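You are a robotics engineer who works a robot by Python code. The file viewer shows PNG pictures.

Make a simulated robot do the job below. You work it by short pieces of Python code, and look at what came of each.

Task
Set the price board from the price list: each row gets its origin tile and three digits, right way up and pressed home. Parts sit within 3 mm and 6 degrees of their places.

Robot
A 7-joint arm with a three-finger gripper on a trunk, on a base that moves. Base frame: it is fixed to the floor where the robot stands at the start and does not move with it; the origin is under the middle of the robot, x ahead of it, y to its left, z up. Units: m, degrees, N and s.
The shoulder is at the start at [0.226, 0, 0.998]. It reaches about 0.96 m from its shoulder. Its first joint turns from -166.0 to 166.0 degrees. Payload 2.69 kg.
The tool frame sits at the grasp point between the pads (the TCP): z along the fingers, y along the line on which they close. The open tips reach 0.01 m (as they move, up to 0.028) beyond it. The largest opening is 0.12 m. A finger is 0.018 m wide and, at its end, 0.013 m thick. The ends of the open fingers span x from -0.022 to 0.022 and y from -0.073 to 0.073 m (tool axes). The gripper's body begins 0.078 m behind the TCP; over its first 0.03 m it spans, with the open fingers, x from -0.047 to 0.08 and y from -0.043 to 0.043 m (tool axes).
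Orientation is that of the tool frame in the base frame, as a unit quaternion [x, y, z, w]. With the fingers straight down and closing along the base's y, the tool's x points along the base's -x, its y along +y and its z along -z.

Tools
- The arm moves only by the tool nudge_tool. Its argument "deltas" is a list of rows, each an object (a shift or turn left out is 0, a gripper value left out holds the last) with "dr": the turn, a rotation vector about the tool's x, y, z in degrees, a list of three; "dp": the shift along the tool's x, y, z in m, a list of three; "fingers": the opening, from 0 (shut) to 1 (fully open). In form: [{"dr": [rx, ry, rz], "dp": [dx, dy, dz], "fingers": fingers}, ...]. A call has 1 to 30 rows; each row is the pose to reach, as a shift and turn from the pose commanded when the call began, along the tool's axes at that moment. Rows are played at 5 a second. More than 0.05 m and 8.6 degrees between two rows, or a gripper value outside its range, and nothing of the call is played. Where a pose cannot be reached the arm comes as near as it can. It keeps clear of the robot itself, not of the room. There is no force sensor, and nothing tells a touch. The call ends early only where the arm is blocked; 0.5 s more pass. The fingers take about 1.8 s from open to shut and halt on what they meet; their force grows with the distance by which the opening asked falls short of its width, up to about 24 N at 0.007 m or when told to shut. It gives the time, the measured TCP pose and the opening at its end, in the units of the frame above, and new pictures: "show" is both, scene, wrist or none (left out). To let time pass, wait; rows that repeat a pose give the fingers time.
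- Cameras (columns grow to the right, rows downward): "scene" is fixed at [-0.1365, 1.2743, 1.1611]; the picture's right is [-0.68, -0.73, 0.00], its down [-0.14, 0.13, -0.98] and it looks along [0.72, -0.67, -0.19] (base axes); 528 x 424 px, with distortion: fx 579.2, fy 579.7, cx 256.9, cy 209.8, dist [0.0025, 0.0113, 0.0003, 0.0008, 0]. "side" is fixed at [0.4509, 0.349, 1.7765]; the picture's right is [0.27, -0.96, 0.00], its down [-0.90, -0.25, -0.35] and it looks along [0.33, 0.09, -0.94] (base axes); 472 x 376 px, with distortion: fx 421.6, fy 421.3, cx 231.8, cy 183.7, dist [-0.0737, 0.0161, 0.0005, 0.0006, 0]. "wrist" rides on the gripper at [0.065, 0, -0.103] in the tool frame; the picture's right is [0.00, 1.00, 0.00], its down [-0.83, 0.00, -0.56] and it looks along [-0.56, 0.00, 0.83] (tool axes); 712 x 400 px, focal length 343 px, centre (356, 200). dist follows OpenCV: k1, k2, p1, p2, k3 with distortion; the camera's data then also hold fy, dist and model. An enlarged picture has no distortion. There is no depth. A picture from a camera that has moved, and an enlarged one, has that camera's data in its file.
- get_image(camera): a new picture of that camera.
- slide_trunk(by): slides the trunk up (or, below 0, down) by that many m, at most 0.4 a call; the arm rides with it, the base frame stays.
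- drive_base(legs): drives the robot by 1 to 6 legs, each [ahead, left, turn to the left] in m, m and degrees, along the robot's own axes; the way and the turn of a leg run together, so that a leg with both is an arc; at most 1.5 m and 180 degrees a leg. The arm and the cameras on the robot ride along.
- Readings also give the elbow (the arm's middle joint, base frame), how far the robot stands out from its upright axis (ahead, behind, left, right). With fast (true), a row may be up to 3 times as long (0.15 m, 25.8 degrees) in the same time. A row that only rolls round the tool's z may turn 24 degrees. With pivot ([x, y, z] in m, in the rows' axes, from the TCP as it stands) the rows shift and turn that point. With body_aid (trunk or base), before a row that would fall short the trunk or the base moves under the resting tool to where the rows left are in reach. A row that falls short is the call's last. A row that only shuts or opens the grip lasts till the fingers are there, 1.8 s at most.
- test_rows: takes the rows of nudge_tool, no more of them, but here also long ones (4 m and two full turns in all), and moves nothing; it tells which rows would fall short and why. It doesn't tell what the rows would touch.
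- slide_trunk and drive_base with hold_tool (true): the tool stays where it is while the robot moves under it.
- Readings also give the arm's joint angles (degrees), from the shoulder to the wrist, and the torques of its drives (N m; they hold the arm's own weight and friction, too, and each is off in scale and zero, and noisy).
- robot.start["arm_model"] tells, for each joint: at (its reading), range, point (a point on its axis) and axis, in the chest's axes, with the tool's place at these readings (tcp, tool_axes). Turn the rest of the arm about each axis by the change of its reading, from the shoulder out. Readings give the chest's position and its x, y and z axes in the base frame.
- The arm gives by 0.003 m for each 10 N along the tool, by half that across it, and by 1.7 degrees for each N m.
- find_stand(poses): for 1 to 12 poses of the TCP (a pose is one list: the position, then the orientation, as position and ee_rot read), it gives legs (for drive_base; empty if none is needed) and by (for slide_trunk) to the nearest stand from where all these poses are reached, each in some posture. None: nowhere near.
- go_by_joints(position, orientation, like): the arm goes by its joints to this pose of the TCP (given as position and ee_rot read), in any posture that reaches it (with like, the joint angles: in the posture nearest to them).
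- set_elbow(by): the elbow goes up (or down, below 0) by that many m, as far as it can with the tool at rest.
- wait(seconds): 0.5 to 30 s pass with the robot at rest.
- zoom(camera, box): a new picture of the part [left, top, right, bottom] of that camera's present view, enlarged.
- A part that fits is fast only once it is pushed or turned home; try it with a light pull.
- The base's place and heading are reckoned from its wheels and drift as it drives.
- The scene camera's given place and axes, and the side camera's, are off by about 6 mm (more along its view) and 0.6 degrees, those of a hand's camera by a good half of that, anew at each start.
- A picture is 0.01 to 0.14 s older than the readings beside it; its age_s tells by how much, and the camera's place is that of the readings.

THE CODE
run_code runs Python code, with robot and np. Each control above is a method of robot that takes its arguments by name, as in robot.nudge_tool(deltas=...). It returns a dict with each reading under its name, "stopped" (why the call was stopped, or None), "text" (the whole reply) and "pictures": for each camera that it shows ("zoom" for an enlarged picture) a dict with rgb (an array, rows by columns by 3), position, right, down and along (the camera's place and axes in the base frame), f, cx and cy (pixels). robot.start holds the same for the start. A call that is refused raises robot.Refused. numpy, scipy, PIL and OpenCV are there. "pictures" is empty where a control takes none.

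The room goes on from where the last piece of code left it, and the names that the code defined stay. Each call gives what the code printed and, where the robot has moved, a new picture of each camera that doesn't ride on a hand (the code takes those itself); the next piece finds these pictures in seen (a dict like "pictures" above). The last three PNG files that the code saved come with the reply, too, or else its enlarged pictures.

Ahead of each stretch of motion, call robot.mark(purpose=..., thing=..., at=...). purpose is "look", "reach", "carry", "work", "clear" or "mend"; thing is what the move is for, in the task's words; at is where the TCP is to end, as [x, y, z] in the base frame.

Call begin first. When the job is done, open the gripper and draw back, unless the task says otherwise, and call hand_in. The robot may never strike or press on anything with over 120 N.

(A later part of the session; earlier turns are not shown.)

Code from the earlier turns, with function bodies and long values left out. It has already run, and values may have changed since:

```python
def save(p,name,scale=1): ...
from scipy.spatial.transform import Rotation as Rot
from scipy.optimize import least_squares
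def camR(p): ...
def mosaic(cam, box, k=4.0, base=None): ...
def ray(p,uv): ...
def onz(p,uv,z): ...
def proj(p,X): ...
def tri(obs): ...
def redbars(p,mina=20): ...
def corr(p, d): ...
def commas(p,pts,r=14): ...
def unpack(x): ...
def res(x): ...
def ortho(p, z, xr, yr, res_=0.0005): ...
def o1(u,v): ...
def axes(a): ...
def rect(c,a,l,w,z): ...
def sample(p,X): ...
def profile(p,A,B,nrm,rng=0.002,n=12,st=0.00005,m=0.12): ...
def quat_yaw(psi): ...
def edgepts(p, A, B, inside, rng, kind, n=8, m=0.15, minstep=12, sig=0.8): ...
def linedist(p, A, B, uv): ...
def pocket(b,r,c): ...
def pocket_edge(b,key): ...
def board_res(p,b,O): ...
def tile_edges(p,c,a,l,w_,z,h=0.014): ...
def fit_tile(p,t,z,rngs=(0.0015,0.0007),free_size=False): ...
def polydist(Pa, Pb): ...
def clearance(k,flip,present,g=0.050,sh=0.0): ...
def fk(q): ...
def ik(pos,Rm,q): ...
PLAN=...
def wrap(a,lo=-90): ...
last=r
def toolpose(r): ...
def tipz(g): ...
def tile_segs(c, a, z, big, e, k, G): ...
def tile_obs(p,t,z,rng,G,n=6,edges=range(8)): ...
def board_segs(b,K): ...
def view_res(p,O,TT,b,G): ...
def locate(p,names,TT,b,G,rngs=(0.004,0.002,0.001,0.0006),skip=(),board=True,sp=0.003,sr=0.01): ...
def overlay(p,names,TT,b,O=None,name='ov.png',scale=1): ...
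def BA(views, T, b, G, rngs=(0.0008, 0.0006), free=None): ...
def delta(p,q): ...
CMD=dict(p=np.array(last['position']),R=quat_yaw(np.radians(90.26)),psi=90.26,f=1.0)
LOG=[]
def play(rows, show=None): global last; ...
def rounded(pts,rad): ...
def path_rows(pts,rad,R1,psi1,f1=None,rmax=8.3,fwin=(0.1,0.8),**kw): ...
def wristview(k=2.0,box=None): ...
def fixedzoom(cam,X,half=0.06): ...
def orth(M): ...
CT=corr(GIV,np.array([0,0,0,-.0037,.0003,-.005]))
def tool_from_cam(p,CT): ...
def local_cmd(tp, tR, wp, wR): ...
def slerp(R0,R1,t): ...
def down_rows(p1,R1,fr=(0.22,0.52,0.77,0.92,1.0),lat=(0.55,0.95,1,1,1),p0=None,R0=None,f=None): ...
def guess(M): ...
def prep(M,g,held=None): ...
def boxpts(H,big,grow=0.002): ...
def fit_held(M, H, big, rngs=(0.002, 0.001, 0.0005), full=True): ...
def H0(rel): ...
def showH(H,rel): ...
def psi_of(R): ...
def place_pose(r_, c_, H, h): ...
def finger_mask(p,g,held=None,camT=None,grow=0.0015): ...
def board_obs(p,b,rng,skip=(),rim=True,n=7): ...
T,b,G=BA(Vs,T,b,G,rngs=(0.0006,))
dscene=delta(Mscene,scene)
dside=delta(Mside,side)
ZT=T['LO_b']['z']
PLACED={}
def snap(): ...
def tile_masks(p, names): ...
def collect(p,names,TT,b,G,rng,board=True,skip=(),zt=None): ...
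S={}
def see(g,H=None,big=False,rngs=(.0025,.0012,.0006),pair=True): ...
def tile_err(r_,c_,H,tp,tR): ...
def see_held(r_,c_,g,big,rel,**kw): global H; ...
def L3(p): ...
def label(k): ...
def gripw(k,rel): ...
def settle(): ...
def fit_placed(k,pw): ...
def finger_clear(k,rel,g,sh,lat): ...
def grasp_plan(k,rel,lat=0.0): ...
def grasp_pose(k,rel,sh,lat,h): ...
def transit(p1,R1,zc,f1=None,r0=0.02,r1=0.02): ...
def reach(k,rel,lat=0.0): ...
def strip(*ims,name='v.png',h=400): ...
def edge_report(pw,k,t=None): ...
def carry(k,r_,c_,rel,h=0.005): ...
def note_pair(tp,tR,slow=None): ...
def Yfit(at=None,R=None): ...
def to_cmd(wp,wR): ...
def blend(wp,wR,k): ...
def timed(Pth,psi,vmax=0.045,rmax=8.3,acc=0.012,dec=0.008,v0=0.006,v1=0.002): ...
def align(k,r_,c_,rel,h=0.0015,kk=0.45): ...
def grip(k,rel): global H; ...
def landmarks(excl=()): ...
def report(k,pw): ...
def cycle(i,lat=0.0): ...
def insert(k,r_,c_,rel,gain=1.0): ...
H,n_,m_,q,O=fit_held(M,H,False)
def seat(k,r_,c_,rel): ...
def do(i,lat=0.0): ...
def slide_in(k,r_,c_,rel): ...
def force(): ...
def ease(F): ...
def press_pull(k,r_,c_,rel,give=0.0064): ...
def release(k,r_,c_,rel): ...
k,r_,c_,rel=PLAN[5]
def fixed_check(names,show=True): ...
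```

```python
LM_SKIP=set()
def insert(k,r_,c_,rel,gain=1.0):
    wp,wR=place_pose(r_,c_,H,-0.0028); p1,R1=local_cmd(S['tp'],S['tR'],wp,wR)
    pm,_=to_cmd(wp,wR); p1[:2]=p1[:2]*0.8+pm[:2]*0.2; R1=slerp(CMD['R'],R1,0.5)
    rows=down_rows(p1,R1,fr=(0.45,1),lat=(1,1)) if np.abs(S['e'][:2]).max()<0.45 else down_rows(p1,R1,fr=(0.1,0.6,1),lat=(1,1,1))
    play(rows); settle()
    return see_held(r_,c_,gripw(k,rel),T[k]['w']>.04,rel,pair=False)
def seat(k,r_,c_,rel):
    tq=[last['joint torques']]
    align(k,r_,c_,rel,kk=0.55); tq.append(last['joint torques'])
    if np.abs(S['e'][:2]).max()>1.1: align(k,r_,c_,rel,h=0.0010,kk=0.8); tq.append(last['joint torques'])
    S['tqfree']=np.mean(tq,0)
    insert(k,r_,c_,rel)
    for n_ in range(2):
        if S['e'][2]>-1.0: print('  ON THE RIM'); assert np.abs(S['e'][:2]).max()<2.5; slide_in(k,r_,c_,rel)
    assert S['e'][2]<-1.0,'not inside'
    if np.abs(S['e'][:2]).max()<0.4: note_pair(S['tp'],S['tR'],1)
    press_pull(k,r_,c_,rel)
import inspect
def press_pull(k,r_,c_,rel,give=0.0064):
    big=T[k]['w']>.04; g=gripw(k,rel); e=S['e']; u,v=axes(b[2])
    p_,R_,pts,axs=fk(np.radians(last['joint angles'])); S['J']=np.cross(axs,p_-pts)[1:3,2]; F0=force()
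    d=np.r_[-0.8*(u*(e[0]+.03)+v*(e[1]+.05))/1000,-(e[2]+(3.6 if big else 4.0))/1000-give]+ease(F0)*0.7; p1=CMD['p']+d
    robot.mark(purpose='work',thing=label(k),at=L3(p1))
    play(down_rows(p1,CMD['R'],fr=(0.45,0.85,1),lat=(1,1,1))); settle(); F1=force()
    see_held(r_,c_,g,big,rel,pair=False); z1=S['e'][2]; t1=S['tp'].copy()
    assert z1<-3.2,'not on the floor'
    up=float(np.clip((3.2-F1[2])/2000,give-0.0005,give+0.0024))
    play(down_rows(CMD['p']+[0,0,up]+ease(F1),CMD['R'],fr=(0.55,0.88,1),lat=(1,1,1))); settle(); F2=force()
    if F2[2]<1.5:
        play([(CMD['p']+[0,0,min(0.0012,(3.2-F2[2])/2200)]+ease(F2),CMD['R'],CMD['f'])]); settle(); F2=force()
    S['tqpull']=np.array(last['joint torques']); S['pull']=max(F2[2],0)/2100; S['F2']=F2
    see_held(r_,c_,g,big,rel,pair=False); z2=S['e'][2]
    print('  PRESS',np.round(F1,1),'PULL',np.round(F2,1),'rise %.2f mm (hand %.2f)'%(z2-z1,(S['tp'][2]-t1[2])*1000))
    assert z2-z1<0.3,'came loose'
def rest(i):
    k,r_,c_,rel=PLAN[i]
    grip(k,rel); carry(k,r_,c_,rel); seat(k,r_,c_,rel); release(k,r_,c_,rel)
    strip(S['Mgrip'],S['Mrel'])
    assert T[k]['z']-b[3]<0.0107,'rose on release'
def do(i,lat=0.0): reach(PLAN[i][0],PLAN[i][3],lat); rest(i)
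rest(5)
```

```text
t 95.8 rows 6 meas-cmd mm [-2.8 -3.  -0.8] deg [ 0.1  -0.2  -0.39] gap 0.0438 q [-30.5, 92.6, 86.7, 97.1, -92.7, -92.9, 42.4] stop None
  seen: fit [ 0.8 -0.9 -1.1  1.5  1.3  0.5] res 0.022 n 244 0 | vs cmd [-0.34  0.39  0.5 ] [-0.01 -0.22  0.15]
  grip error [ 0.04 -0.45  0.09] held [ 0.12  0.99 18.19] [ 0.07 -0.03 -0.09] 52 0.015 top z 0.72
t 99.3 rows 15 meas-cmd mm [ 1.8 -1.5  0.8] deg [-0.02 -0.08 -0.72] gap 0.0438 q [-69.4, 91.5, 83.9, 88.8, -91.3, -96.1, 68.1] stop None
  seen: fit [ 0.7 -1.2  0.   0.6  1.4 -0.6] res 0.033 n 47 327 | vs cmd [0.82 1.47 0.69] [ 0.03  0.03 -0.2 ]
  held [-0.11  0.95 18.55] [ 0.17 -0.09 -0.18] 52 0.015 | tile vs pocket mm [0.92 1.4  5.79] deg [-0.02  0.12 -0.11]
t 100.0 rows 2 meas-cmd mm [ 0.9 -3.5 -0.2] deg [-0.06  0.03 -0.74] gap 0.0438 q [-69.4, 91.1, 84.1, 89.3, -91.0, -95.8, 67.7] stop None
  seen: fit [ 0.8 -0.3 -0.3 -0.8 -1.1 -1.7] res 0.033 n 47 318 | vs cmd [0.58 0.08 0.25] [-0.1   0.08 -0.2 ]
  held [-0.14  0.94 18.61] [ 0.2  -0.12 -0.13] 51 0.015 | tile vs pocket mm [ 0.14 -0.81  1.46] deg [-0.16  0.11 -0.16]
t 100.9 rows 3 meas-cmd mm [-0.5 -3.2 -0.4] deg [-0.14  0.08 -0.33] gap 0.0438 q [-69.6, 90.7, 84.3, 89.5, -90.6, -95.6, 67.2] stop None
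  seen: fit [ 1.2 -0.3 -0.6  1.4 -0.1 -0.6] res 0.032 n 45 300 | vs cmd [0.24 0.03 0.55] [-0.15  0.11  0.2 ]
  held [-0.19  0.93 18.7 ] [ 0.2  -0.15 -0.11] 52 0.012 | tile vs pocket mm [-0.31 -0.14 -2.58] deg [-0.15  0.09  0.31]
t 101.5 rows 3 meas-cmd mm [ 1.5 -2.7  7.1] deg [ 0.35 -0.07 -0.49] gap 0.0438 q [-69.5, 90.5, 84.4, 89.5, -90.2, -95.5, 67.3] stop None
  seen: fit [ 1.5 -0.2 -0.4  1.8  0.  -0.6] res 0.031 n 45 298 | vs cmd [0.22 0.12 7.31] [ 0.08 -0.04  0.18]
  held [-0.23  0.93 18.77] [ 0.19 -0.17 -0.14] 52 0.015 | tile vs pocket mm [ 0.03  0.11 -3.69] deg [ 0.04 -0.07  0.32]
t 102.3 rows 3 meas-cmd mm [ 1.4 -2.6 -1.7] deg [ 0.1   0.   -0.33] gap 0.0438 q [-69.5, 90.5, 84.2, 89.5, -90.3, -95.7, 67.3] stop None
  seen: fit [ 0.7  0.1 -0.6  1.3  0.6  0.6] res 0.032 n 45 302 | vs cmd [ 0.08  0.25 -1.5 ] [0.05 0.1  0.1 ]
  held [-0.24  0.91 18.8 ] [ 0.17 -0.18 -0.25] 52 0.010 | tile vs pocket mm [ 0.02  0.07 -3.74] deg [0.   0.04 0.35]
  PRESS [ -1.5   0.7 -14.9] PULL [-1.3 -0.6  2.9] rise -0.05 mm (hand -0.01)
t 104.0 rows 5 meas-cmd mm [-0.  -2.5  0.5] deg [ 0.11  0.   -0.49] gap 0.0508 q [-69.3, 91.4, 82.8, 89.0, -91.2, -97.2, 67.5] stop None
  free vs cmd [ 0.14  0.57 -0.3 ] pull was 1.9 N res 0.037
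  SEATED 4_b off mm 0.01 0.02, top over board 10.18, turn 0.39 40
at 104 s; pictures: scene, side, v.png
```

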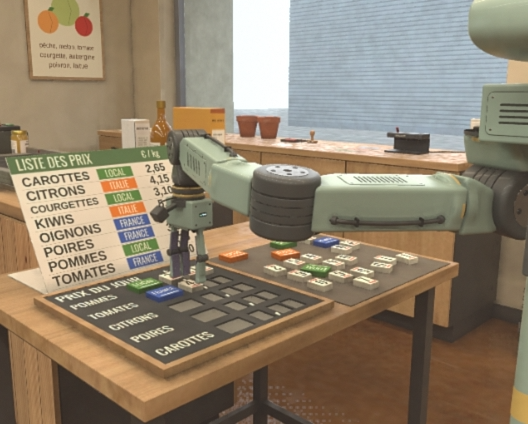

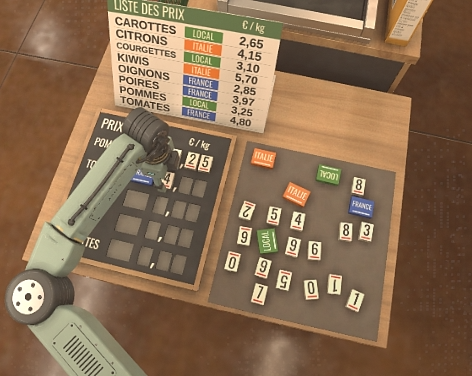

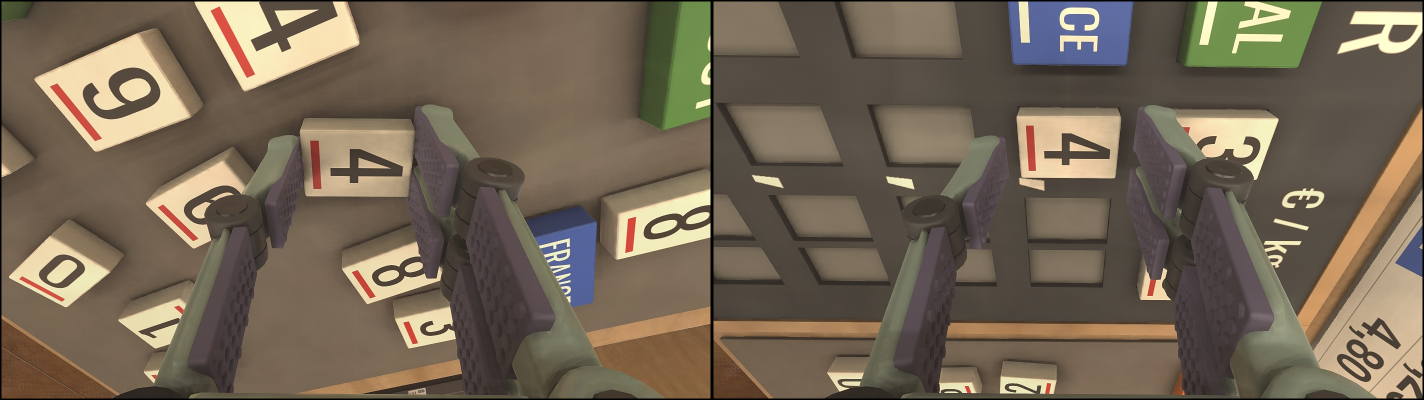

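```python
def seat(k,r_,c_,rel,kk=0.3):
    tq=[last['joint torques']]
    align(k,r_,c_,rel,kk=kk); tq.append(last['joint torques'])
    if np.abs(S['e'][:2]).max()>1.1: align(k,r_,c_,rel,h=0.0010,kk=0.7); tq.append(last['joint torques'])
    S['tqfree']=np.mean(tq,0)
    insert(k,r_,c_,rel)
    for n_ in range(2):
        if S['e'][2]>-1.0: print('  ON THE RIM'); assert np.abs(S['e'][:2]).max()<2.5; slide_in(k,r_,c_,rel)
    assert S['e'][2]<-1.0,'not inside'
    if np.abs(S['e'][:2]).max()<0.4: note_pair(S['tp'],S['tR'],1)
    press_pull(k,r_,c_,rel)
do(6)
```

```text
8_b clearance 4.5 opening 53 shift 0.0
t 107.5 rows 16 meas-cmd mm [-3.4 -2.4 -1.7] deg [ 0.24 -0.04 -0.73] gap 0.0532 q [-21.4, 94.8, 87.0, 91.4, -94.9, -93.0, 12.0] stop None
  seen: fit [-1.7 -0.5 -1.   1.3 -0.3 -0.8] res 0.027 n 164 0 | vs cmd [-0.06 -0.11 -0.24] [ 0.18  0.06 -0.14]
  hover error [-0.15 -0.01  0.84] [ 0.19  0.06 -0.14]
  tile moved [0.   0.04] 0.01 -0.03 40
t 110.0 rows 6 meas-cmd mm [-3.5 -3.2 -1.5] deg [-0.13 -0.04 -0.49] gap 0.0443 q [-21.8, 93.3, 87.8, 92.0, -93.5, -91.8, 11.6] stop None
  seen: fit [-0.5 -0.4 -1.4  1.4 -0.9  0.7] res 0.022 n 113 0 | vs cmd [-0.13  0.28  0.03] [-0.2   0.12  0.17]
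  grip error [ 0.31  0.05 -0.08] held [-0.44  0.85 19.3 ] [0.03 0.02 0.29] 52 0.010 top z -0.22
t 113.7 rows 16 meas-cmd mm [-0.2 -2.1 -0.4] deg [-0.    0.07 -0.12] gap 0.0443 q [-66.8, 92.2, 83.8, 92.8, -92.6, -96.0, 60.5] stop None
  seen: fit [-0.4 -1.3 -0.2  0.6 -1.1  1.2] res 0.036 n 122 210 | vs cmd [0.48 1.   0.01] [-0.14  0.05  0.34]
  held [-0.48  0.84 19.43] [0.1  0.02 0.25] 52 0.015 | tile vs pocket mm [0.33 0.89 4.77] deg [-0.13  0.12  0.38]
t 114.4 rows 2 meas-cmd mm [-0.3 -3.1 -0.6] deg [-0.12  0.07 -0.47] gap 0.0443 q [-66.9, 91.8, 84.1, 93.1, -92.2, -95.8, 60.8] stop None
  seen: fit [ 0.7 -1.  -0.5 -0.5 -1.  -1.1] res 0.039 n 126 205 | vs cmd [-0.22  0.57 -0.62] [-0.16  0.15 -0.04]
  held [-0.48  0.85 19.42] [0.16 0.03 0.29] 52 0.013 | tile vs pocket mm [-0.57  0.23  0.75] deg [-0.12  0.21 -0.18]
t 115.4 rows 3 meas-cmd mm [ 0.2 -2.8 -1.5] deg [-0.18  0.17 -0.55] gap 0.0443 q [-66.8, 91.5, 84.3, 93.1, -91.9, -95.6, 60.7] stop None
  seen: fit [-0.3 -0.9 -0.8  0.6  0.4 -0.6] res 0.034 n 124 186 | vs cmd [-0.09  0.19 -0.66] [-0.23  0.24 -0.12]
  held [-0.48  0.85 19.41] [0.2  0.05 0.32] 52 0.010 | tile vs pocket mm [-0.06 -0.37 -2.84] deg [-0.11  0.24 -0.2 ]
t 116.1 rows 3 meas-cmd mm [-0.2 -2.7  4.7] deg [-0.27  0.25 -0.55] gap 0.0443 q [-66.7, 91.2, 84.4, 92.9, -91.7, -95.6, 60.9] stop None
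  seen: fit [ 1.2 -0.2 -0.9  0.6 -1.6 -1.1] res 0.039 n 125 191 | vs cmd [-0.17  0.12  5.6 ] [-0.32  0.31 -0.12]
  held [-0.46  0.84 19.35] [0.19 0.07 0.4 ] 52 0.008 | tile vs pocket mm [-0.14 -0.19 -4.13] deg [-0.19  0.32 -0.28]
t 117.0 rows 3 meas-cmd mm [ 0.2 -2.6 -2.5] deg [-0.18  0.17 -0.55] gap 0.0443 q [-66.8, 91.2, 84.2, 93.1, -91.7, -95.7, 60.7] stop None
  seen: fit [ 1.1 -0.2 -0.9  0.8 -1.2 -1.1] res 0.038 n 125 193 | vs cmd [ 0.18  0.2  -1.55] [-0.23  0.35 -0.1 ]
  held [-0.4   0.86 19.26] [0.19 0.08 0.4 ] 52 0.009 | tile vs pocket mm [-0.13 -0.13 -4.05] deg [-0.08  0.34 -0.26]
  PRESS [  2.2   0.9 -11.1] PULL [-1.1 -0.3  5.5] rise 0.09 mm (hand -0.01)
t 118.7 rows 5 meas-cmd mm [-0.9 -3.2  1.3] deg [ 0.23 -0.06 -0.55] gap 0.0512 q [-66.8, 92.6, 83.4, 93.2, -92.7, -96.3, 60.5] stop None
  free vs cmd [-0.14 -0.2   0.82] pull was 4.7 N res 0.036
  SEATED 8_b off mm -0.02 -0.03, top over board 10.04, turn -0.09 40
at 119 s; pictures: scene, side, v.png
```

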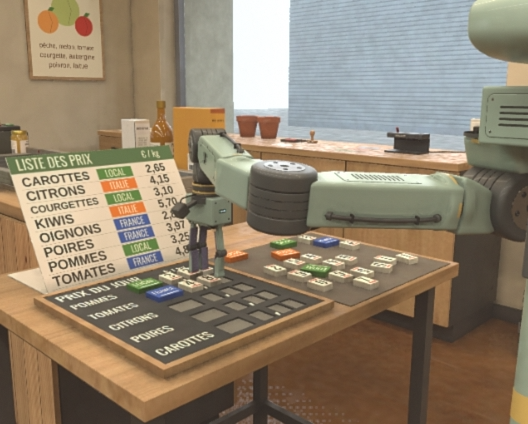

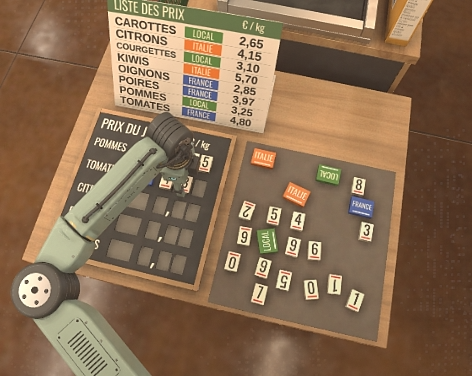

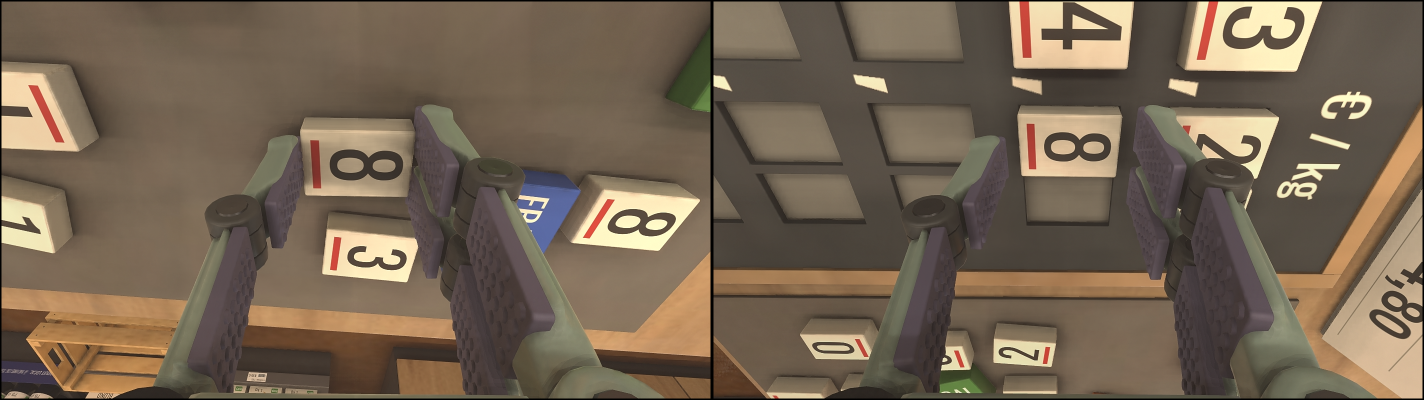

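```python
def press_pull(k,r_,c_,rel,give=0.0064):
    big=T[k]['w']>.04; g=gripw(k,rel); e=S['e']; u,v=axes(b[2])
    p_,R_,pts,axs=fk(np.radians(last['joint angles'])); S['J']=np.cross(axs,p_-pts)[1:3,2]; F0=force()
    d=np.r_[-0.8*(u*(e[0]+.03)+v*(e[1]+.05))/1000,-(e[2]+(3.6 if big else 4.0))/1000-give]+ease(F0)*0.7; p1=CMD['p']+d
    robot.mark(purpose='work',thing=label(k),at=L3(p1))
    play(down_rows(p1,CMD['R'],fr=(0.45,0.85,1),lat=(1,1,1))); settle(); F1=force()
    see_held(r_,c_,g,big,rel,pair=False); z1=S['e'][2]; t1=S['tp'].copy()
    assert z1<-3.2,'not on the floor'
    up=float(np.clip((3.0-F1[2])/2100,give-0.001,give+0.0022))
    play(down_rows(CMD['p']+[0,0,up]+ease(F1)*0.8,CMD['R'],fr=(0.55,0.88,1),lat=(1,1,1))); settle(); F2=force()
    if F2[2]<1.3:
        play([(CMD['p']+[0,0,min(0.0012,(3.0-F2[2])/2200)]+ease(F2),CMD['R'],CMD['f'])]); settle(); F2=force()
    S['tqpull']=np.array(last['joint torques']); S['pull']=max(F2[2],0)/2100; S['F2']=F2
    see_held(r_,c_,g,big,rel,pair=False); z2=S['e'][2]
    print('  PRESS',np.round(F1,1),'PULL',np.round(F2,1),'rise %.2f mm (hand %.2f)'%(z2-z1,(S['tp'][2]-t1[2])*1000))
    assert z2-z1<0.3,'came loose'
do(7,lat=-0.0035); report('8_b',S['pwrel'])
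```

```text
0_a clearance 4.5 opening 53 shift 0.0
t 122.1 rows 15 meas-cmd mm [-3.8 -0.6  0.6] deg [-0.18 -0.14 -0.65] gap 0.0527 q [-36.3, 97.8, 84.7, 125.9, -99.4, -89.5, -19.4] stop None
  seen: fit [-0.5 -1.5 -1.3  1.5 -0.  -0.3] res 0.027 n 206 0 | vs cmd [-0.12 -0.13  1.32] [-0.2  -0.04 -0.1 ]
  hover error [-0.11 -0.01 -1.02] [-0.21 -0.04 -0.1 ]
  tile moved [ 0.01 -0.01] -0.07 0.01 40
t 124.6 rows 6 meas-cmd mm [-3.7 -1.3  0.9] deg [-0.04  0.21 -0.71] gap 0.0438 q [-35.9, 97.3, 87.2, 125.8, -97.8, -88.1, -19.4] stop None
  seen: fit [-0.4 -0.2  0.2  0.9  0.9 -0.9] res 0.033 n 129 0 | vs cmd [ 0.32 -0.42  1.68] [ 0.02  0.26 -0.16]
  grip error [-0.39  0.3  -0.69] held [ 3.87  0.9  19.6 ] [-0.01 -0.01 -0.1 ] 52 0.009 top z 0.11
t 128.1 rows 15 meas-cmd mm [ 0.6 -4.5  0.1] deg [-0.06  0.22 -0.56] gap 0.0438 q [-63.8, 92.4, 83.9, 95.4, -93.1, -95.9, 55.6] stop None
  seen: fit [ 0.7 -0.8 -0.4 -0.5  0.9  1.5] res 0.045 n 223 123 | vs cmd [-0.09  0.09  0.23] [-0.18  0.14 -0.  ]
  held [ 3.86  0.9  19.58] [-0.03 -0.04 -0.11] 52 0.011 | tile vs pocket mm [-0.12 -0.21  5.47] deg [-0.2   0.13  0.01]
t 128.7 rows 2 meas-cmd mm [-0.5 -2.7  0.7] deg [-0.14  0.24 -0.54] gap 0.0438 q [-63.9, 92.1, 84.1, 95.4, -92.9, -95.7, 55.6] stop None
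  seen: fit [-0.  -1.3 -0.8 -2.2  0.5  0.7] res 0.044 n 210 121 | vs cmd [-0.1   0.3   0.99] [-0.24  0.16  0.02]
  held [ 3.86  0.9  19.6 ] [-0.06 -0.07 -0.12] 52 0.012 | tile vs pocket mm [-0.11  0.04  2.58] deg [-0.21  0.11  0.03]
t 129.3 rows 2 meas-cmd mm [-0.9 -3.6  0. ] deg [-0.    0.05 -0.53] gap 0.0438 q [-64.0, 91.7, 84.5, 95.9, -92.0, -95.2, 55.3] stop None
  seen: fit [ 0.4 -0.5  0.4 -1.   0.5  1.2] res 0.035 n 169 110 | vs cmd [-0.4   0.27  0.72] [-0.03 -0.1   0.03]
  held [ 3.83  0.89 19.66] [-0.07 -0.09 -0.12] 52 0.011 | tile vs pocket mm [-0.17  0.04 -3.12] deg [ 0.07 -0.23  0.02]
t 130.1 rows 3 meas-cmd mm [-1.7 -1.7  8.1] deg [-0.    0.05 -0.53] gap 0.0438 q [-63.8, 91.5, 84.6, 95.6, -91.9, -95.4, 55.4] stop None
  seen: fit [ 0.7 -0.6  0.5 -1.  -0.9  0.1] res 0.035 n 168 106 | vs cmd [-0.45  0.29  7.27] [0.01 0.11 0.04]
  held [ 3.83  0.9  19.62] [-0.07 -0.11 -0.14] 52 0.012 | tile vs pocket mm [-0.07  0.01 -3.78] deg [ 0.09 -0.03  0.05]
t 130.9 rows 3 meas-cmd mm [-1.6 -1.7 -0.3] deg [-0.    0.05 -0.53] gap 0.0438 q [-63.9, 91.5, 84.4, 95.9, -91.9, -95.5, 55.3] stop None
  seen: fit [ 0.6 -1.  -0.8 -1.7 -1.  -0.8] res 0.035 n 168 107 | vs cmd [-0.38  0.31 -1.09] [0.   0.06 0.05]
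  held [ 3.83  0.9  19.6 ] [-0.03 -0.14 -0.16] 52 0.013 | tile vs pocket mm [-0.06  0.01 -3.76] deg [ 0.05 -0.03  0.08]
  PRESS [  0.6   0.  -14.5] PULL [-1.1  0.1  2.5] rise 0.02 mm (hand -0.01)
t 132.6 rows 5 meas-cmd mm [ 0.4 -3.2  0.3] deg [-0.    0.05 -0.53] gap 0.0512 q [-63.7, 93.2, 83.4, 95.3, -93.6, -96.4, 55.5] stop None
  free vs cmd [-0.27  0.3   0.87] pull was 1.1 N res 0.045
  SEATED 0_a off mm -0.07 -0.08, top over board 10.13, turn 0.10 40
  SEATED 8_b off mm -0.04 -0.08, top over board 10.12, turn -0.30 34
at 133 s; pictures: scene, side, v.png
```

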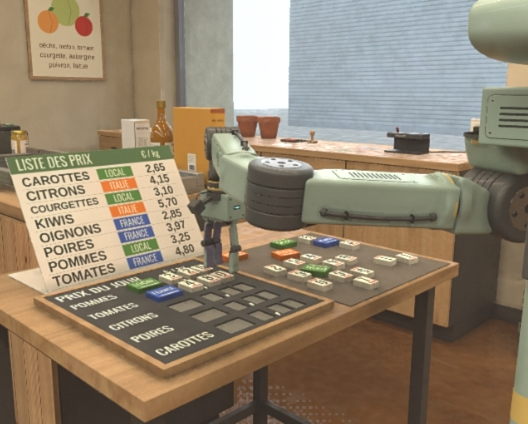

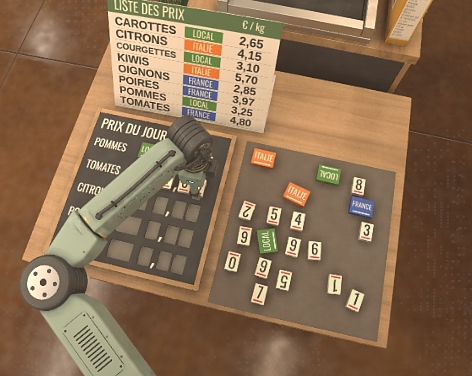

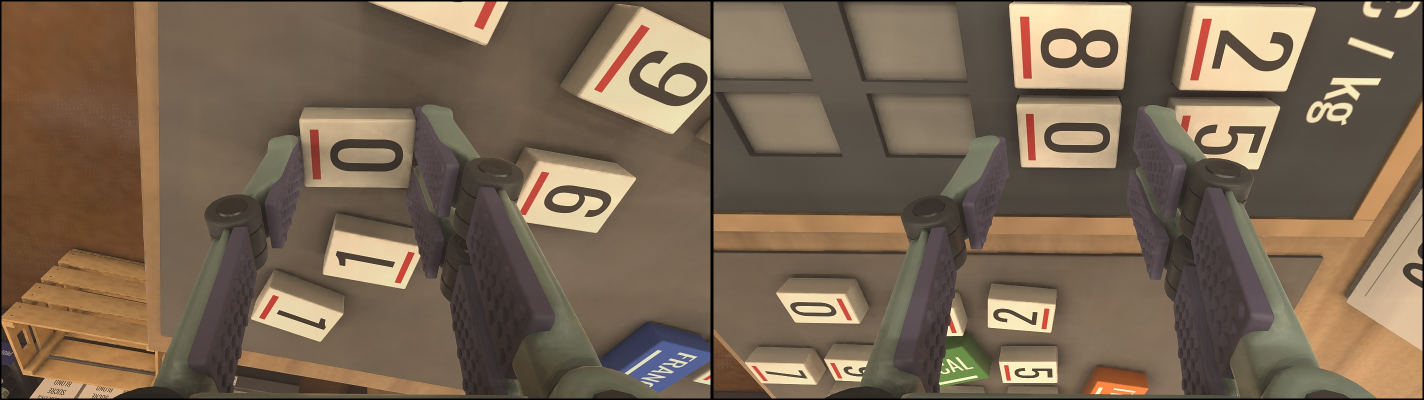

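```python
do(8)
```

```text
IT_b clearance 4.5 opening 53 shift 0.0
t 135.1 rows 11 meas-cmd mm [-1.4 -3.3  1. ] deg [ 0.08 -0.25 -0.25] gap 0.0529 q [-34.4, 93.6, 85.2, 86.7, -93.1, -94.9, 48.6] stop None
  seen: fit [-0.   0.  -1.6  2.2  0.   1.8] res 0.025 n 250 0 | vs cmd [0.33 0.59 1.67] [ 0.08 -0.19  0.27]
  hover error [ 0.2   0.06 -1.76] [ 0.08 -0.19  0.27]
  tile moved [0.03 0.06] 0.1 -0.08 40
t 137.3 rows 6 meas-cmd mm [-1.9 -4.  -0.5] deg [-0.32  0.   -0.66] gap 0.0439 q [-34.4, 91.7, 86.1, 86.7, -91.9, -93.9, 49.2] stop None
  seen: fit [ 0.1  0.4 -0.1  1.1 -1.1  0.3] res 0.019 n 175 0 | vs cmd [ 0.51 -0.27  0.5 ] [-0.21  0.07 -0.08]
  grip error [-0.78  0.36  0.54] held [ 0.69  0.84 18.71] [ 0.07  0.03 -0.05] 52 0.014 top z -0.26
t 140.6 rows 15 meas-cmd mm [ 0.4 -1.2 -0.7] deg [ 0.28  0.31 -0.36] gap 0.0439 q [-82.0, 90.4, 82.5, 96.4, -91.0, -97.5, 72.8] stop None
  seen: fit [ 1.  -1.4 -0.4  1.9 -0.1 -1.1] res 0.044 n 75 302 | vs cmd [-0.36  1.2  -0.22] [0.28 0.17 0.18]
  held [ 0.74  0.86 18.59] [ 0.05  0.03 -0.04] 52 0.016 | tile vs pocket mm [-0.49  1.57  5.2 ] deg [0.29 0.14 0.17]
t 141.4 rows 2 meas-cmd mm [ 1.3 -0.7 -1.4] deg [-0.02 -0.23 -0.31] gap 0.0439 q [-82.2, 89.8, 82.6, 96.5, -90.7, -97.0, 72.8] stop None
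  seen: fit [ 0.3 -0.7 -0.6  0.9  1.  -1. ] res 0.040 n 75 300 | vs cmd [ 0.46  0.94 -0.78] [ 0.02 -0.19  0.21]
  held [ 0.72  0.86 18.61] [ 0.05  0.04 -0.04] 52 0.017 | tile vs pocket mm [0.68 0.5  0.93] deg [-0.07 -0.24  0.17]
t 142.2 rows 3 meas-cmd mm [ 0.3 -2.4 -0. ] deg [-0.05 -0.35 -0.23] gap 0.0439 q [-82.3, 89.6, 82.8, 96.8, -90.5, -96.8, 72.7] stop None
  seen: fit [ 0.3 -0.4 -0.2  2.6  0.6 -0.2] res 0.039 n 73 296 | vs cmd [0.27 0.54 0.17] [-0.03 -0.3   0.3 ]
  held [ 0.73  0.86 18.59] [ 0.05  0.04 -0.04] 52 0.015 | tile vs pocket mm [-0.04 -0.32 -1.82] deg [-0.08 -0.23  0.17]
t 142.9 rows 3 meas-cmd mm [ 1.1 -1.2  5.4] deg [-0.05 -0.35 -0.23] gap 0.0439 q [-82.1, 89.2, 83.0, 96.6, -90.2, -96.9, 72.8] stop None
  seen: fit [-0.3 -1.  -0.9  0.4  0.8  0. ] res 0.040 n 72 292 | vs cmd [0.38 0.57 6.26] [-0.07 -0.2   0.29]
  held [ 0.74  0.87 18.57] [ 0.03  0.05 -0.04] 52 0.015 | tile vs pocket mm [-0.01 -0.11 -3.9 ] deg [-0.11 -0.16  0.18]
t 143.7 rows 3 meas-cmd mm [ 1.3 -1.2 -2.2] deg [-0.14 -0.11 -0.31] gap 0.0439 q [-82.2, 89.6, 83.5, 96.6, -90.6, -96.4, 72.8] stop None
  seen: fit [-0.  -0.1 -0.2  1.1 -0.1 -0.6] res 0.038 n 72 290 | vs cmd [ 0.52  0.63 -1.43] [-0.15 -0.05  0.3 ]
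  held [ 0.79  0.88 18.49] [ 0.05  0.04 -0.06] 52 0.015 | tile vs pocket mm [-0.   -0.05 -3.83] deg [-0.2   0.02  0.2 ]
  PRESS [  0.5  -0.  -13.2] PULL [0.  0.  2.8] rise 0.07 mm (hand -0.01)
t 145.5 rows 5 meas-cmd mm [ 2.  -1.7 -0.1] deg [-0.14 -0.11 -0.8 ] gap 0.0514 q [-82.0, 90.4, 81.9, 96.3, -91.6, -97.8, 73.2] stop None
  free vs cmd [ 0.48  0.2  -0.58] pull was 3.4 N res 0.040
  SEATED IT_b off mm 0.04 0.01, top over board 10.26, turn 0.15 40
at 146 s; pictures: scene, side, v.png
```

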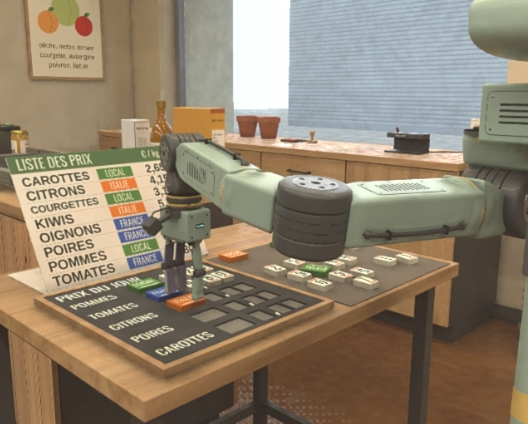

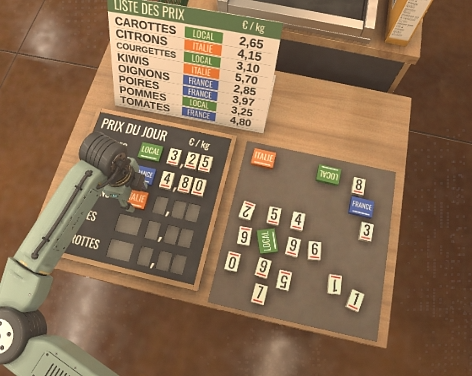

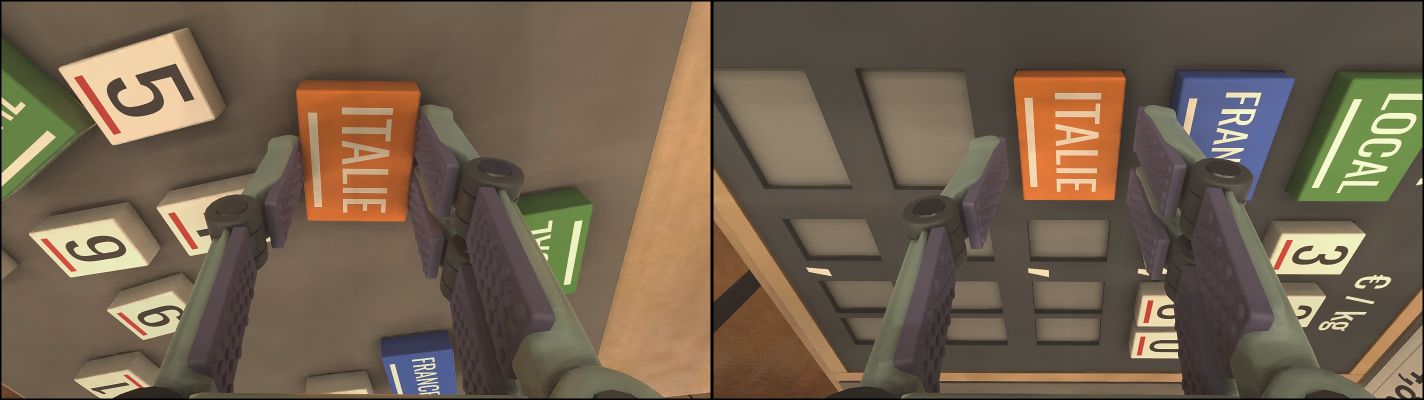

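```python
def centred(k):
    u,v=axes(b[2]); e=T[k]['c']-pocket(b,*PLACED[k])[0]; assert abs(e@u)<.00016 and abs(e@v)<.00022,'off centre'
do(9); centred('4_a'); m1=S['Mrel']; do(10); centred('1_a'); strip(m1,S['Mrel'])
```

```text
4_a clearance 4.2 opening 53 shift 0.0
t 148.9 rows 15 meas-cmd mm [-2.8 -2.4  1.2] deg [-0.31  0.13 -0.42] gap 0.053 q [-38.8, 93.8, 85.1, 101.5, -95.0, -93.9, 24.5] stop None
  seen: fit [ 0.2 -0.9 -0.5  1.  -1.   1.4] res 0.032 n 255 0 | vs cmd [0.11 0.14 0.49] [-0.2   0.12  0.05]
  hover error [ 0.14  0.15 -0.27] [-0.2   0.12  0.05]
  tile moved [0.01 0.12] 0.09 0.04 40
t 151.1 rows 6 meas-cmd mm [-2.3 -1.5 -1.3] deg [ 0.07 -0.11 -0.63] gap 0.0438 q [-38.8, 92.9, 87.0, 102.1, -93.3, -92.3, 24.1] stop None
  seen: fit [-0.4  0.  -0.9  0.   0.5  1.4] res 0.030 n 184 0 | vs cmd [-0.08 -0.04  0.11] [ 0.07 -0.11  0.05]
  grip error [-0.09 -0.12  0.3 ] held [ 0.16  0.92 18.55] [ 0.18 -0.02  0.04] 52 0.013 top z 0.16
t 154.2 rows 14 meas-cmd mm [ 0.  -1.8 -1.1] deg [-0.08 -0.1  -0.34] gap 0.0438 q [-79.3, 89.8, 82.4, 103.4, -91.6, -97.2, 63.0] stop None
  seen: fit [-0.3 -0.3 -0.1  2.  -0.7 -1.4] res 0.040 n 130 293 | vs cmd [ 0.32  0.48 -0.39] [-0.09  0.02  0.13]
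  held [ 0.2   0.94 18.47] [ 0.31 -0.05  0.04] 52 0.017 | tile vs pocket mm [0.12 0.23 4.82] deg [-0.12  0.16  0.12]
t 155.0 rows 2 meas-cmd mm [ 0.5 -1.8 -0.7] deg [-0.14  0.04 -0.31] gap 0.0438 q [-79.3, 89.5, 82.7, 103.5, -91.2, -97.0, 63.0] stop None
  seen: fit [ 0.2 -0.9  0.3  0.1 -0.  -1.6] res 0.037 n 119 283 | vs cmd [ 0.5   0.49 -0.66] [-0.16  0.12  0.16]
  held [ 0.17  0.93 18.53] [ 0.34 -0.06  0.1 ] 52 0.013 | tile vs pocket mm [0.2  0.07 0.95] deg [-0.15  0.15  0.07]
t 155.8 rows 2 meas-cmd mm [ 0.3 -2.6  0.7] deg [-0.22  0.12 -0.27] gap 0.0438 q [-79.4, 89.2, 82.9, 103.6, -90.9, -96.9, 62.9] stop None
  seen: fit [ 0.4 -0.7 -1.1  0.9  1.7 -1.1] res 0.038 n 119 281 | vs cmd [0.37 0.23 0.37] [-0.22  0.2   0.2 ]
  held [ 0.12  0.92 18.61] [ 0.35 -0.05  0.13] 52 0.009 | tile vs pocket mm [-0.19 -0.33 -1.85] deg [-0.13  0.17  0.04]
t 156.6 rows 3 meas-cmd mm [ 0.6 -1.7  6.7] deg [-0.14  0.04 -0.27] gap 0.0438 q [-79.5, 89.6, 83.6, 103.6, -91.1, -96.1, 63.0] stop None
  seen: fit [-0.1 -0.1  0.4 -1.8  0.3 -0.6] res 0.038 n 119 271 | vs cmd [0.32 0.35 7.01] [-0.14  0.07  0.2 ]
  held [1.000e-02 9.100e-01 1.878e+01] [ 0.36 -0.05  0.08] 52 0.012 | tile vs pocket mm [-0.03 -0.05 -3.92] deg [-0.06  0.06  0.09]
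t 157.3 rows 3 meas-cmd mm [ 0.5 -1.5 -1.9] deg [-0.22  0.12 -0.27] gap 0.0438 q [-79.4, 89.6, 83.4, 103.6, -91.2, -96.3, 63.0] stop None
  seen: fit [ 0.9 -1.  -0.3 -0.8  0.2 -0.6] res 0.038 n 119 271 | vs cmd [ 0.27  0.59 -1.57] [-0.18  0.2   0.2 ]
  held [ 0.02  0.9  18.77] [ 0.37 -0.06  0.08] 52 0.013 | tile vs pocket mm [-0.03 -0.04 -3.9 ] deg [-0.09  0.19  0.1 ]
  PRESS [ -1.    1.8 -15.9] PULL [-0.9 -0.1  4. ] rise 0.02 mm (hand 0.02)
t 159.0 rows 5 meas-cmd mm [-1.2 -1.9 -0.6] deg [-0.22  0.12 -0.27] gap 0.0513 q [-79.3, 90.4, 81.7, 103.4, -92.3, -97.6, 62.9] stop None
  free vs cmd [-0.26  0.45 -0.48] pull was 2.6 N res 0.040
  SEATED 4_a off mm 0.01 -0.02, top over board 10.10, turn 0.13 40
1_a clearance 4.5 opening 53 shift 0.0
t 162.7 rows 17 meas-cmd mm [-4.8 -0.4 -0. ] deg [-0.07  0.07 -0.21] gap 0.0533 q [-19.0, 98.0, 86.8, 114.8, -98.8, -89.5, 2.8] stop None
  seen: fit [-1.2 -0.6 -1.2  0.2  0.7 -0.6] res 0.019 n 57 0 | vs cmd [-0.02  0.54  0.46] [-0.06  0.15  0.2 ]
  hover error [ 0.79  0.14 -0.07] [-0.06  0.15  0.2 ]
  tile moved [0.03 0.1 ] 0.17 0.06 40
t 164.9 rows 6 meas-cmd mm [-5.  -1.   0.2] deg [-0.02  0.24 -0.82] gap 0.044 q [-18.7, 96.6, 88.4, 115.1, -96.8, -88.6, 2.9] stop None
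  seen: fit [-0.1 -1.3 -1.2  0.4  0.2 -0.7] res 0.008 n 15 0 | vs cmd [-0.67 -0.13  0.36] [ 0.05  0.18 -0.13]
  grip error [-0.53 -0.52  0.06] held [ 0.62  0.88 18.84] [ 0.04 -0.02 -0.07] 52 0.013 top z 0.1
t 168.6 rows 17 meas-cmd mm [-0.4 -0.6 -1.4] deg [ 0.07 -0.21 -0.38] gap 0.044 q [-76.1, 90.9, 82.8, 107.3, -92.9, -96.6, 55.9] stop None
  seen: fit [ 0.4 -1.1 -1.9  1.2  1.1 -1.2] res 0.036 n 224 202 | vs cmd [-0.23  1.11 -0.47] [ 0.05 -0.05  0.15]
  held [ 0.66  0.88 18.8 ] [ 0.08 -0.03 -0.05] 52 0.012 | tile vs pocket mm [-0.34  0.98  4.64] deg [ 0.04 -0.01  0.12]
t 169.3 rows 2 meas-cmd mm [ 1.8 -1.6 -1. ] deg [ 0.08 -0.18 -0.36] gap 0.044 q [-75.9, 90.6, 83.1, 107.3, -92.5, -96.4, 55.8] stop None
  seen: fit [ 0.1 -0.3 -2.5 -0.5  1.1 -0.1] res 0.040 n 220 197 | vs cmd [ 0.73  0.5  -0.35] [0.05 0.   0.13]
  held [ 0.63  0.88 18.84] [ 0.1  -0.04 -0.05] 52 0.012 | tile vs pocket mm [ 0.69 -0.04  1.3 ] deg [0.03 0.04 0.09]
t 170.3 rows 3 meas-cmd mm [-0.1 -0.2 -1.4] deg [ 0.09 -0.16 -0.32] gap 0.044 q [-76.1, 90.2, 83.4, 107.6, -92.1, -96.1, 55.7] stop None
  seen: fit [ 0.5 -0.2 -1.1  0.1 -2.8  0.8] res 0.037 n 200 187 | vs cmd [ 0.22  0.47 -0.53] [ 0.06 -0.    0.2 ]
  held [ 0.58  0.87 18.93] [ 0.11 -0.05 -0.09] 52 0.012 | tile vs pocket mm [-0.45 -0.01 -3.08] deg [0.01 0.03 0.15]
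t 170.9 rows 3 meas-cmd mm [ 0.  -0.9  5.7] deg [ 0.01 -0.08 -0.32] gap 0.044 q [-76.1, 90.0, 84.1, 107.4, -91.8, -95.6, 55.9] stop None
  seen: fit [ 0.8 -1.   0.1 -1.   1.1 -0.9] res 0.037 n 199 190 | vs cmd [0.28 0.42 5.84] [-0.02  0.05  0.2 ]
  held [ 0.58  0.87 18.94] [ 0.13 -0.07 -0.07] 52 0.010 | tile vs pocket mm [-0.08 -0.11 -4.04] deg [-0.09  0.1   0.13]
t 171.6 rows 3 meas-cmd mm [ 0.  -1.  -2.3] deg [ 0.09 -0.   -0.32] gap 0.044 q [-76.1, 90.1, 83.9, 107.6, -91.9, -95.8, 55.8] stop None
  seen: fit [ 0.7 -0.8  0.2 -0.4  1.6 -0.9] res 0.036 n 197 190 | vs cmd [ 0.23  0.33 -2.1 ] [0.05 0.1  0.23]
  held [ 0.62  0.89 18.88] [ 0.13 -0.08 -0.02] 52 0.010 | tile vs pocket mm [-0.07 -0.07 -3.97] deg [-0.03  0.15  0.11]
  PRESS [ -0.6  -0.4 -13.7] PULL [-0.9 -0.4  3.9] rise 0.07 mm (hand 0.01)
t 173.2 rows 5 meas-cmd mm [-0.1 -1.7 -0. ] deg [ 0.09 -0.   -0.16] gap 0.051 q [-75.9, 90.9, 82.1, 107.2, -93.2, -97.2, 55.7] stop None
  free vs cmd [ 0.07  0.19 -0.17] pull was 2.8 N res 0.042
  SEATED 1_a off mm -0.02 0.02, top over board 10.13, turn 0.17 40
at 173 s; pictures: scene, side, v.png
```

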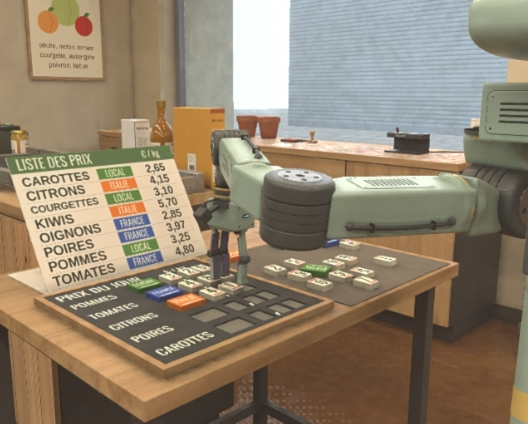

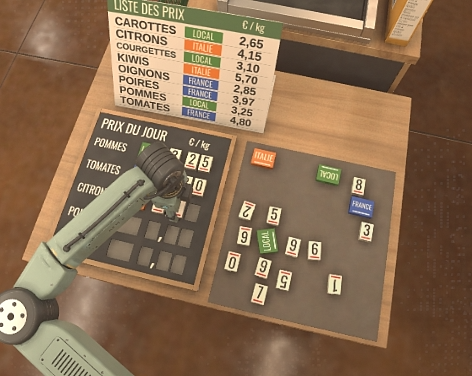

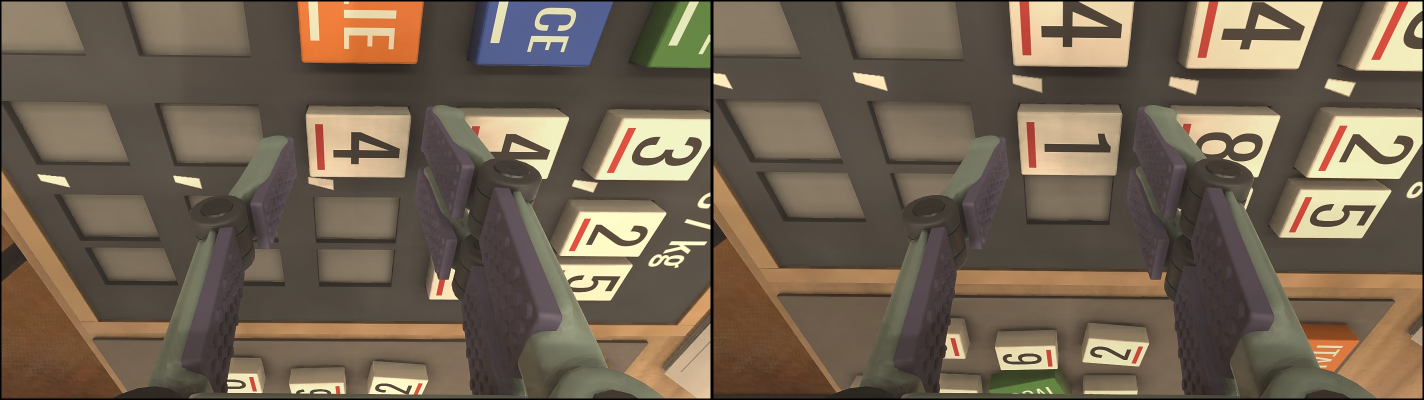

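```python
def to_deltas(rows):
    Ri=CMD['R'].inv()
    return [dict(dp=[float(x) for x in Ri.apply(p_-CMD['p'])],dr=[float(x) for x in (Ri*R_).as_rotvec(degrees=True)],fingers=float(f_)) for p_,R_,f_ in rows]
def transit(p1,R1,zc,f1=None,r0=0.02,r1=0.02,rmax=8.3):
    p0=CMD['p']; L=np.linalg.norm(p1[:2]-p0[:2]); psi1=psi_of(R1)
    pts=[p0,np.r_[p0[:2],zc],np.r_[p1[:2],zc],p1]; rad=[(r0,min(.05,L*.45)),(min(.06,L*.45),r1)]
    return path_rows(pts,rad,R1,psi1,f1=f1,rmax=rmax)
def fly(p1,R1,zc,**kw):
    turn=abs(psi_of(R1)-CMD['psi'])
    if turn>60:
        rows=transit(p1,R1,zc,rmax=14.0,**kw); tr=robot.test_rows(deltas=to_deltas(rows)); print('  test:',tr['text'][:300].replace('\n',' '))
        assert 'short' not in tr['text'] or 'no row' in tr['text'].lower() or 'none' in tr['text'].lower()
        try: return play(rows)
        except robot.Refused as ex: print('  refused:',ex)
    return play(transit(p1,R1,zc,**kw))
def reach(k,rel,lat=0.0):
    sc,g,sh=grasp_plan(k,rel,lat); S.update(g=g,sh=sh,lat=lat); print(k,'clearance %.1f opening %.0f shift %.1f'%(sc*1000,g*1000,sh*1000))
    wp,wR=grasp_pose(k,rel,sh,lat,0.010); p1,R1=to_cmd(wp,wR)
    robot.mark(purpose='reach',thing=label(k),at=L3(p1-[0,0,.017]))
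    fly(p1,R1,p1[2]+0.030,f1=(g+.0003)/.12,r0=0.02,r1=0.022); settle()
    M,tp,tR=see(g)
    print('  hover error',np.round(wR.inv().apply(tp-wp)*1000,2),np.round((tR*wR.inv()).as_rotvec(degrees=True),2))
    t,n_=fit_placed(k,S['pw']); print('  tile moved',np.round((t['c']-T[k]['c'])*1000,2),round((t['z']-ZT)*1000,2),round(np.degrees(t['a']-T[k]['a']),2),n_)
    assert np.linalg.norm(t['c']-T[k]['c'])<0.0007
def carry(k,r_,c_,rel,h=0.005):
    wp,wR=place_pose(r_,c_,H,h); p1,R1=to_cmd(wp,wR)
    robot.mark(purpose='carry',thing=label(k),at=L3(p1-[0,0,h+.0036]))
    fly(p1,R1,CMD['p'][2]+0.048,r0=0.025,r1=0.02); settle()
    return see_held(r_,c_,gripw(k,rel),T[k]['w']>.04,rel)
k,r_,c_,rel=PLAN[11]
reach(k,rel,0.0035); grip(k,rel)
wp,wR=place_pose(r_,c_,H,0.006); p1,R1=to_cmd(wp,wR); rows=transit(p1,R1,CMD['p'][2]+0.048,r0=0.025,r1=0.02,rmax=14.)
print(len(rows),CMD['psi'],psi_of(R1),[round(psi_of(x[1])) for x in rows]); print(robot.test_rows(deltas=to_deltas(rows))['text']); strip(S['Mgrip'])
```

```text
5_c clearance 4.5 opening 53 shift 0.0
t 176.3 rows 13 meas-cmd mm [-2.9 -0.7 -0.3] deg [ 0.01 -0.17 -0.74] gap 0.0533 q [-48.9, 94.9, 83.5, 130.7, -97.8, -91.7, 6.0] stop None
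  seen: fit [ 0.  -0.8 -1.   2.2 -1.9  0.2] res 0.025 n 201 0 | vs cmd [0.38 0.29 0.61] [ 0.06 -0.24 -0.2 ]
  hover error [0.52 0.51 0.25] [ 0.06 -0.24 -0.2 ]
  tile moved [ 0.02 -0.02] -0.11 -0.06 40
t 178.6 rows 6 meas-cmd mm [-2.5 -2.  -0.1] deg [-0.2  -0.08 -0.54] gap 0.0438 q [-48.9, 94.6, 85.9, 131.0, -96.3, -89.9, 5.7] stop None
  seen: fit [-0.8 -1.3 -1.3  1.3 -0.9  0.4] res 0.024 n 152 0 | vs cmd [-0.12 -0.42 -0.04] [-0.15 -0.09 -0.03]
  grip error [-0.56 -0.42  0.72] held [-2.7   0.84 18.  ] [-0.1   0.02  0.01] 52 0.018 top z 0.29
19 2.322446752597415 182.89620121715268 [2, 4, 15, 28, 42, 56, 69, 83, 97, 110, 124, 138, 151, 163, 173, 180, 183, 183, 183]
would fall short: row 17, 18, 19 (row 17: joint 7 at its end (1 is at the shoulder); short by 0.002 m and 58.0 degrees; another posture of the arm reaches the last pose; with body_aid the robot looks for a place from which the rows are in reach)
at 179 s; pictures: scene, side, v.png
```

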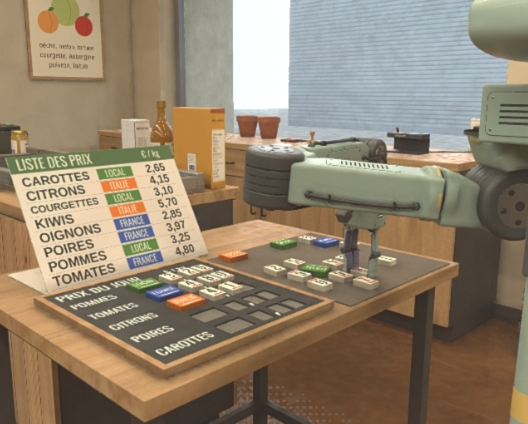

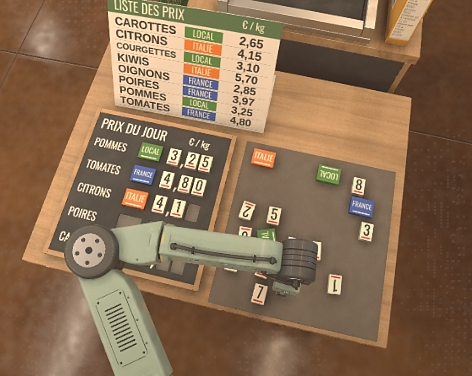

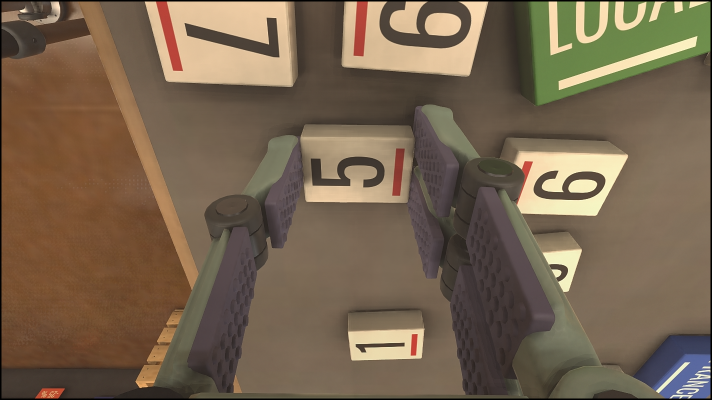

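```python
def to_deltas(rows):
    Ri=CMD['R'].inv(); D=[]; prev=np.zeros(3)
    for p_,R_,f_ in rows:
        rv=(Ri*R_).as_rotvec(degrees=True); n_=np.linalg.norm(rv)
        if n_>90:
            alt=rv*(1-360/n_)
            if np.linalg.norm(alt-prev)<np.linalg.norm(rv-prev): rv=alt
        prev=rv; D.append(dict(dp=[float(x) for x in Ri.apply(p_-CMD['p'])],dr=[float(x) for x in rv],fingers=float(f_)))
    return D
def play(rows):
    global last
    D=to_deltas(rows); r=robot.nudge_tool(deltas=D)
    CMD['p'],CMD['R'],CMD['f']=np.array(rows[-1][0]),rows[-1][1],rows[-1][2]; CMD['psi']=psi_of(CMD['R'])
    last=r; P_,R_=toolpose(r)
    print('t',r['t'],'rows',len(D),'meas-cmd',np.round((P_-CMD['p'])*1000,1),np.round((R_*CMD['R'].inv()).as_rotvec(degrees=True),2),'gap',r['finger_gap'],'q',[round(x) for x in r['joint angles']],r['stopped'] or '')
    LOG.append(dict(cmd=(CMD['p'].copy(),CMD['R']),r={k:v for k,v in r.items() if k!='pictures'}))
    if r['stopped'] or 'short' in r['text']: print(r['text']); raise RuntimeError('stopped')
    return r
def fly(p1,R1,zc,**kw):
    turn=abs(psi_of(R1)-CMD['psi'])
    if turn>60:
        rows=transit(p1,R1,zc,rmax=14.0,**kw); tr=robot.test_rows(deltas=to_deltas(rows)); print('  test:',tr['text'][:300].replace('\n',' '))
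        assert 'would fall short' not in tr['text']
        try: return play(rows)
        except robot.Refused as ex: print('  refused:',ex)
    return play(transit(p1,R1,zc,**kw))
o=carry(k,r_,c_,rel,h=0.006); overlay(S['pw'],landmarks(),T,b,S['O'])
```

```text
test: every row is in reach
  refused: row 3 steps farther than a row can; nothing moved
t 184.5 rows 28 meas-cmd [-1.5 -2.2 -0.4] [ 0.07 -0.48 -0.79] gap 0.0438 q [-73, 106, 94, 110, -103, -81, -128] 
  seen: fit [-1.8  0.1  0.9  0.9  0.9 -1. ] res 0.039 n 277 125 | vs cmd [ 1.08  0.13 -0.64] [-0.06 -0.31 -0.15]
  held [-2.67  0.83 17.93] [-0.19  0.05  0.01] 52 0.009 | tile vs pocket mm [ 1.17 -0.06  5.44] deg [-0.11 -0.22 -0.15]
at 185 s; pictures: scene, side, ov.png
```

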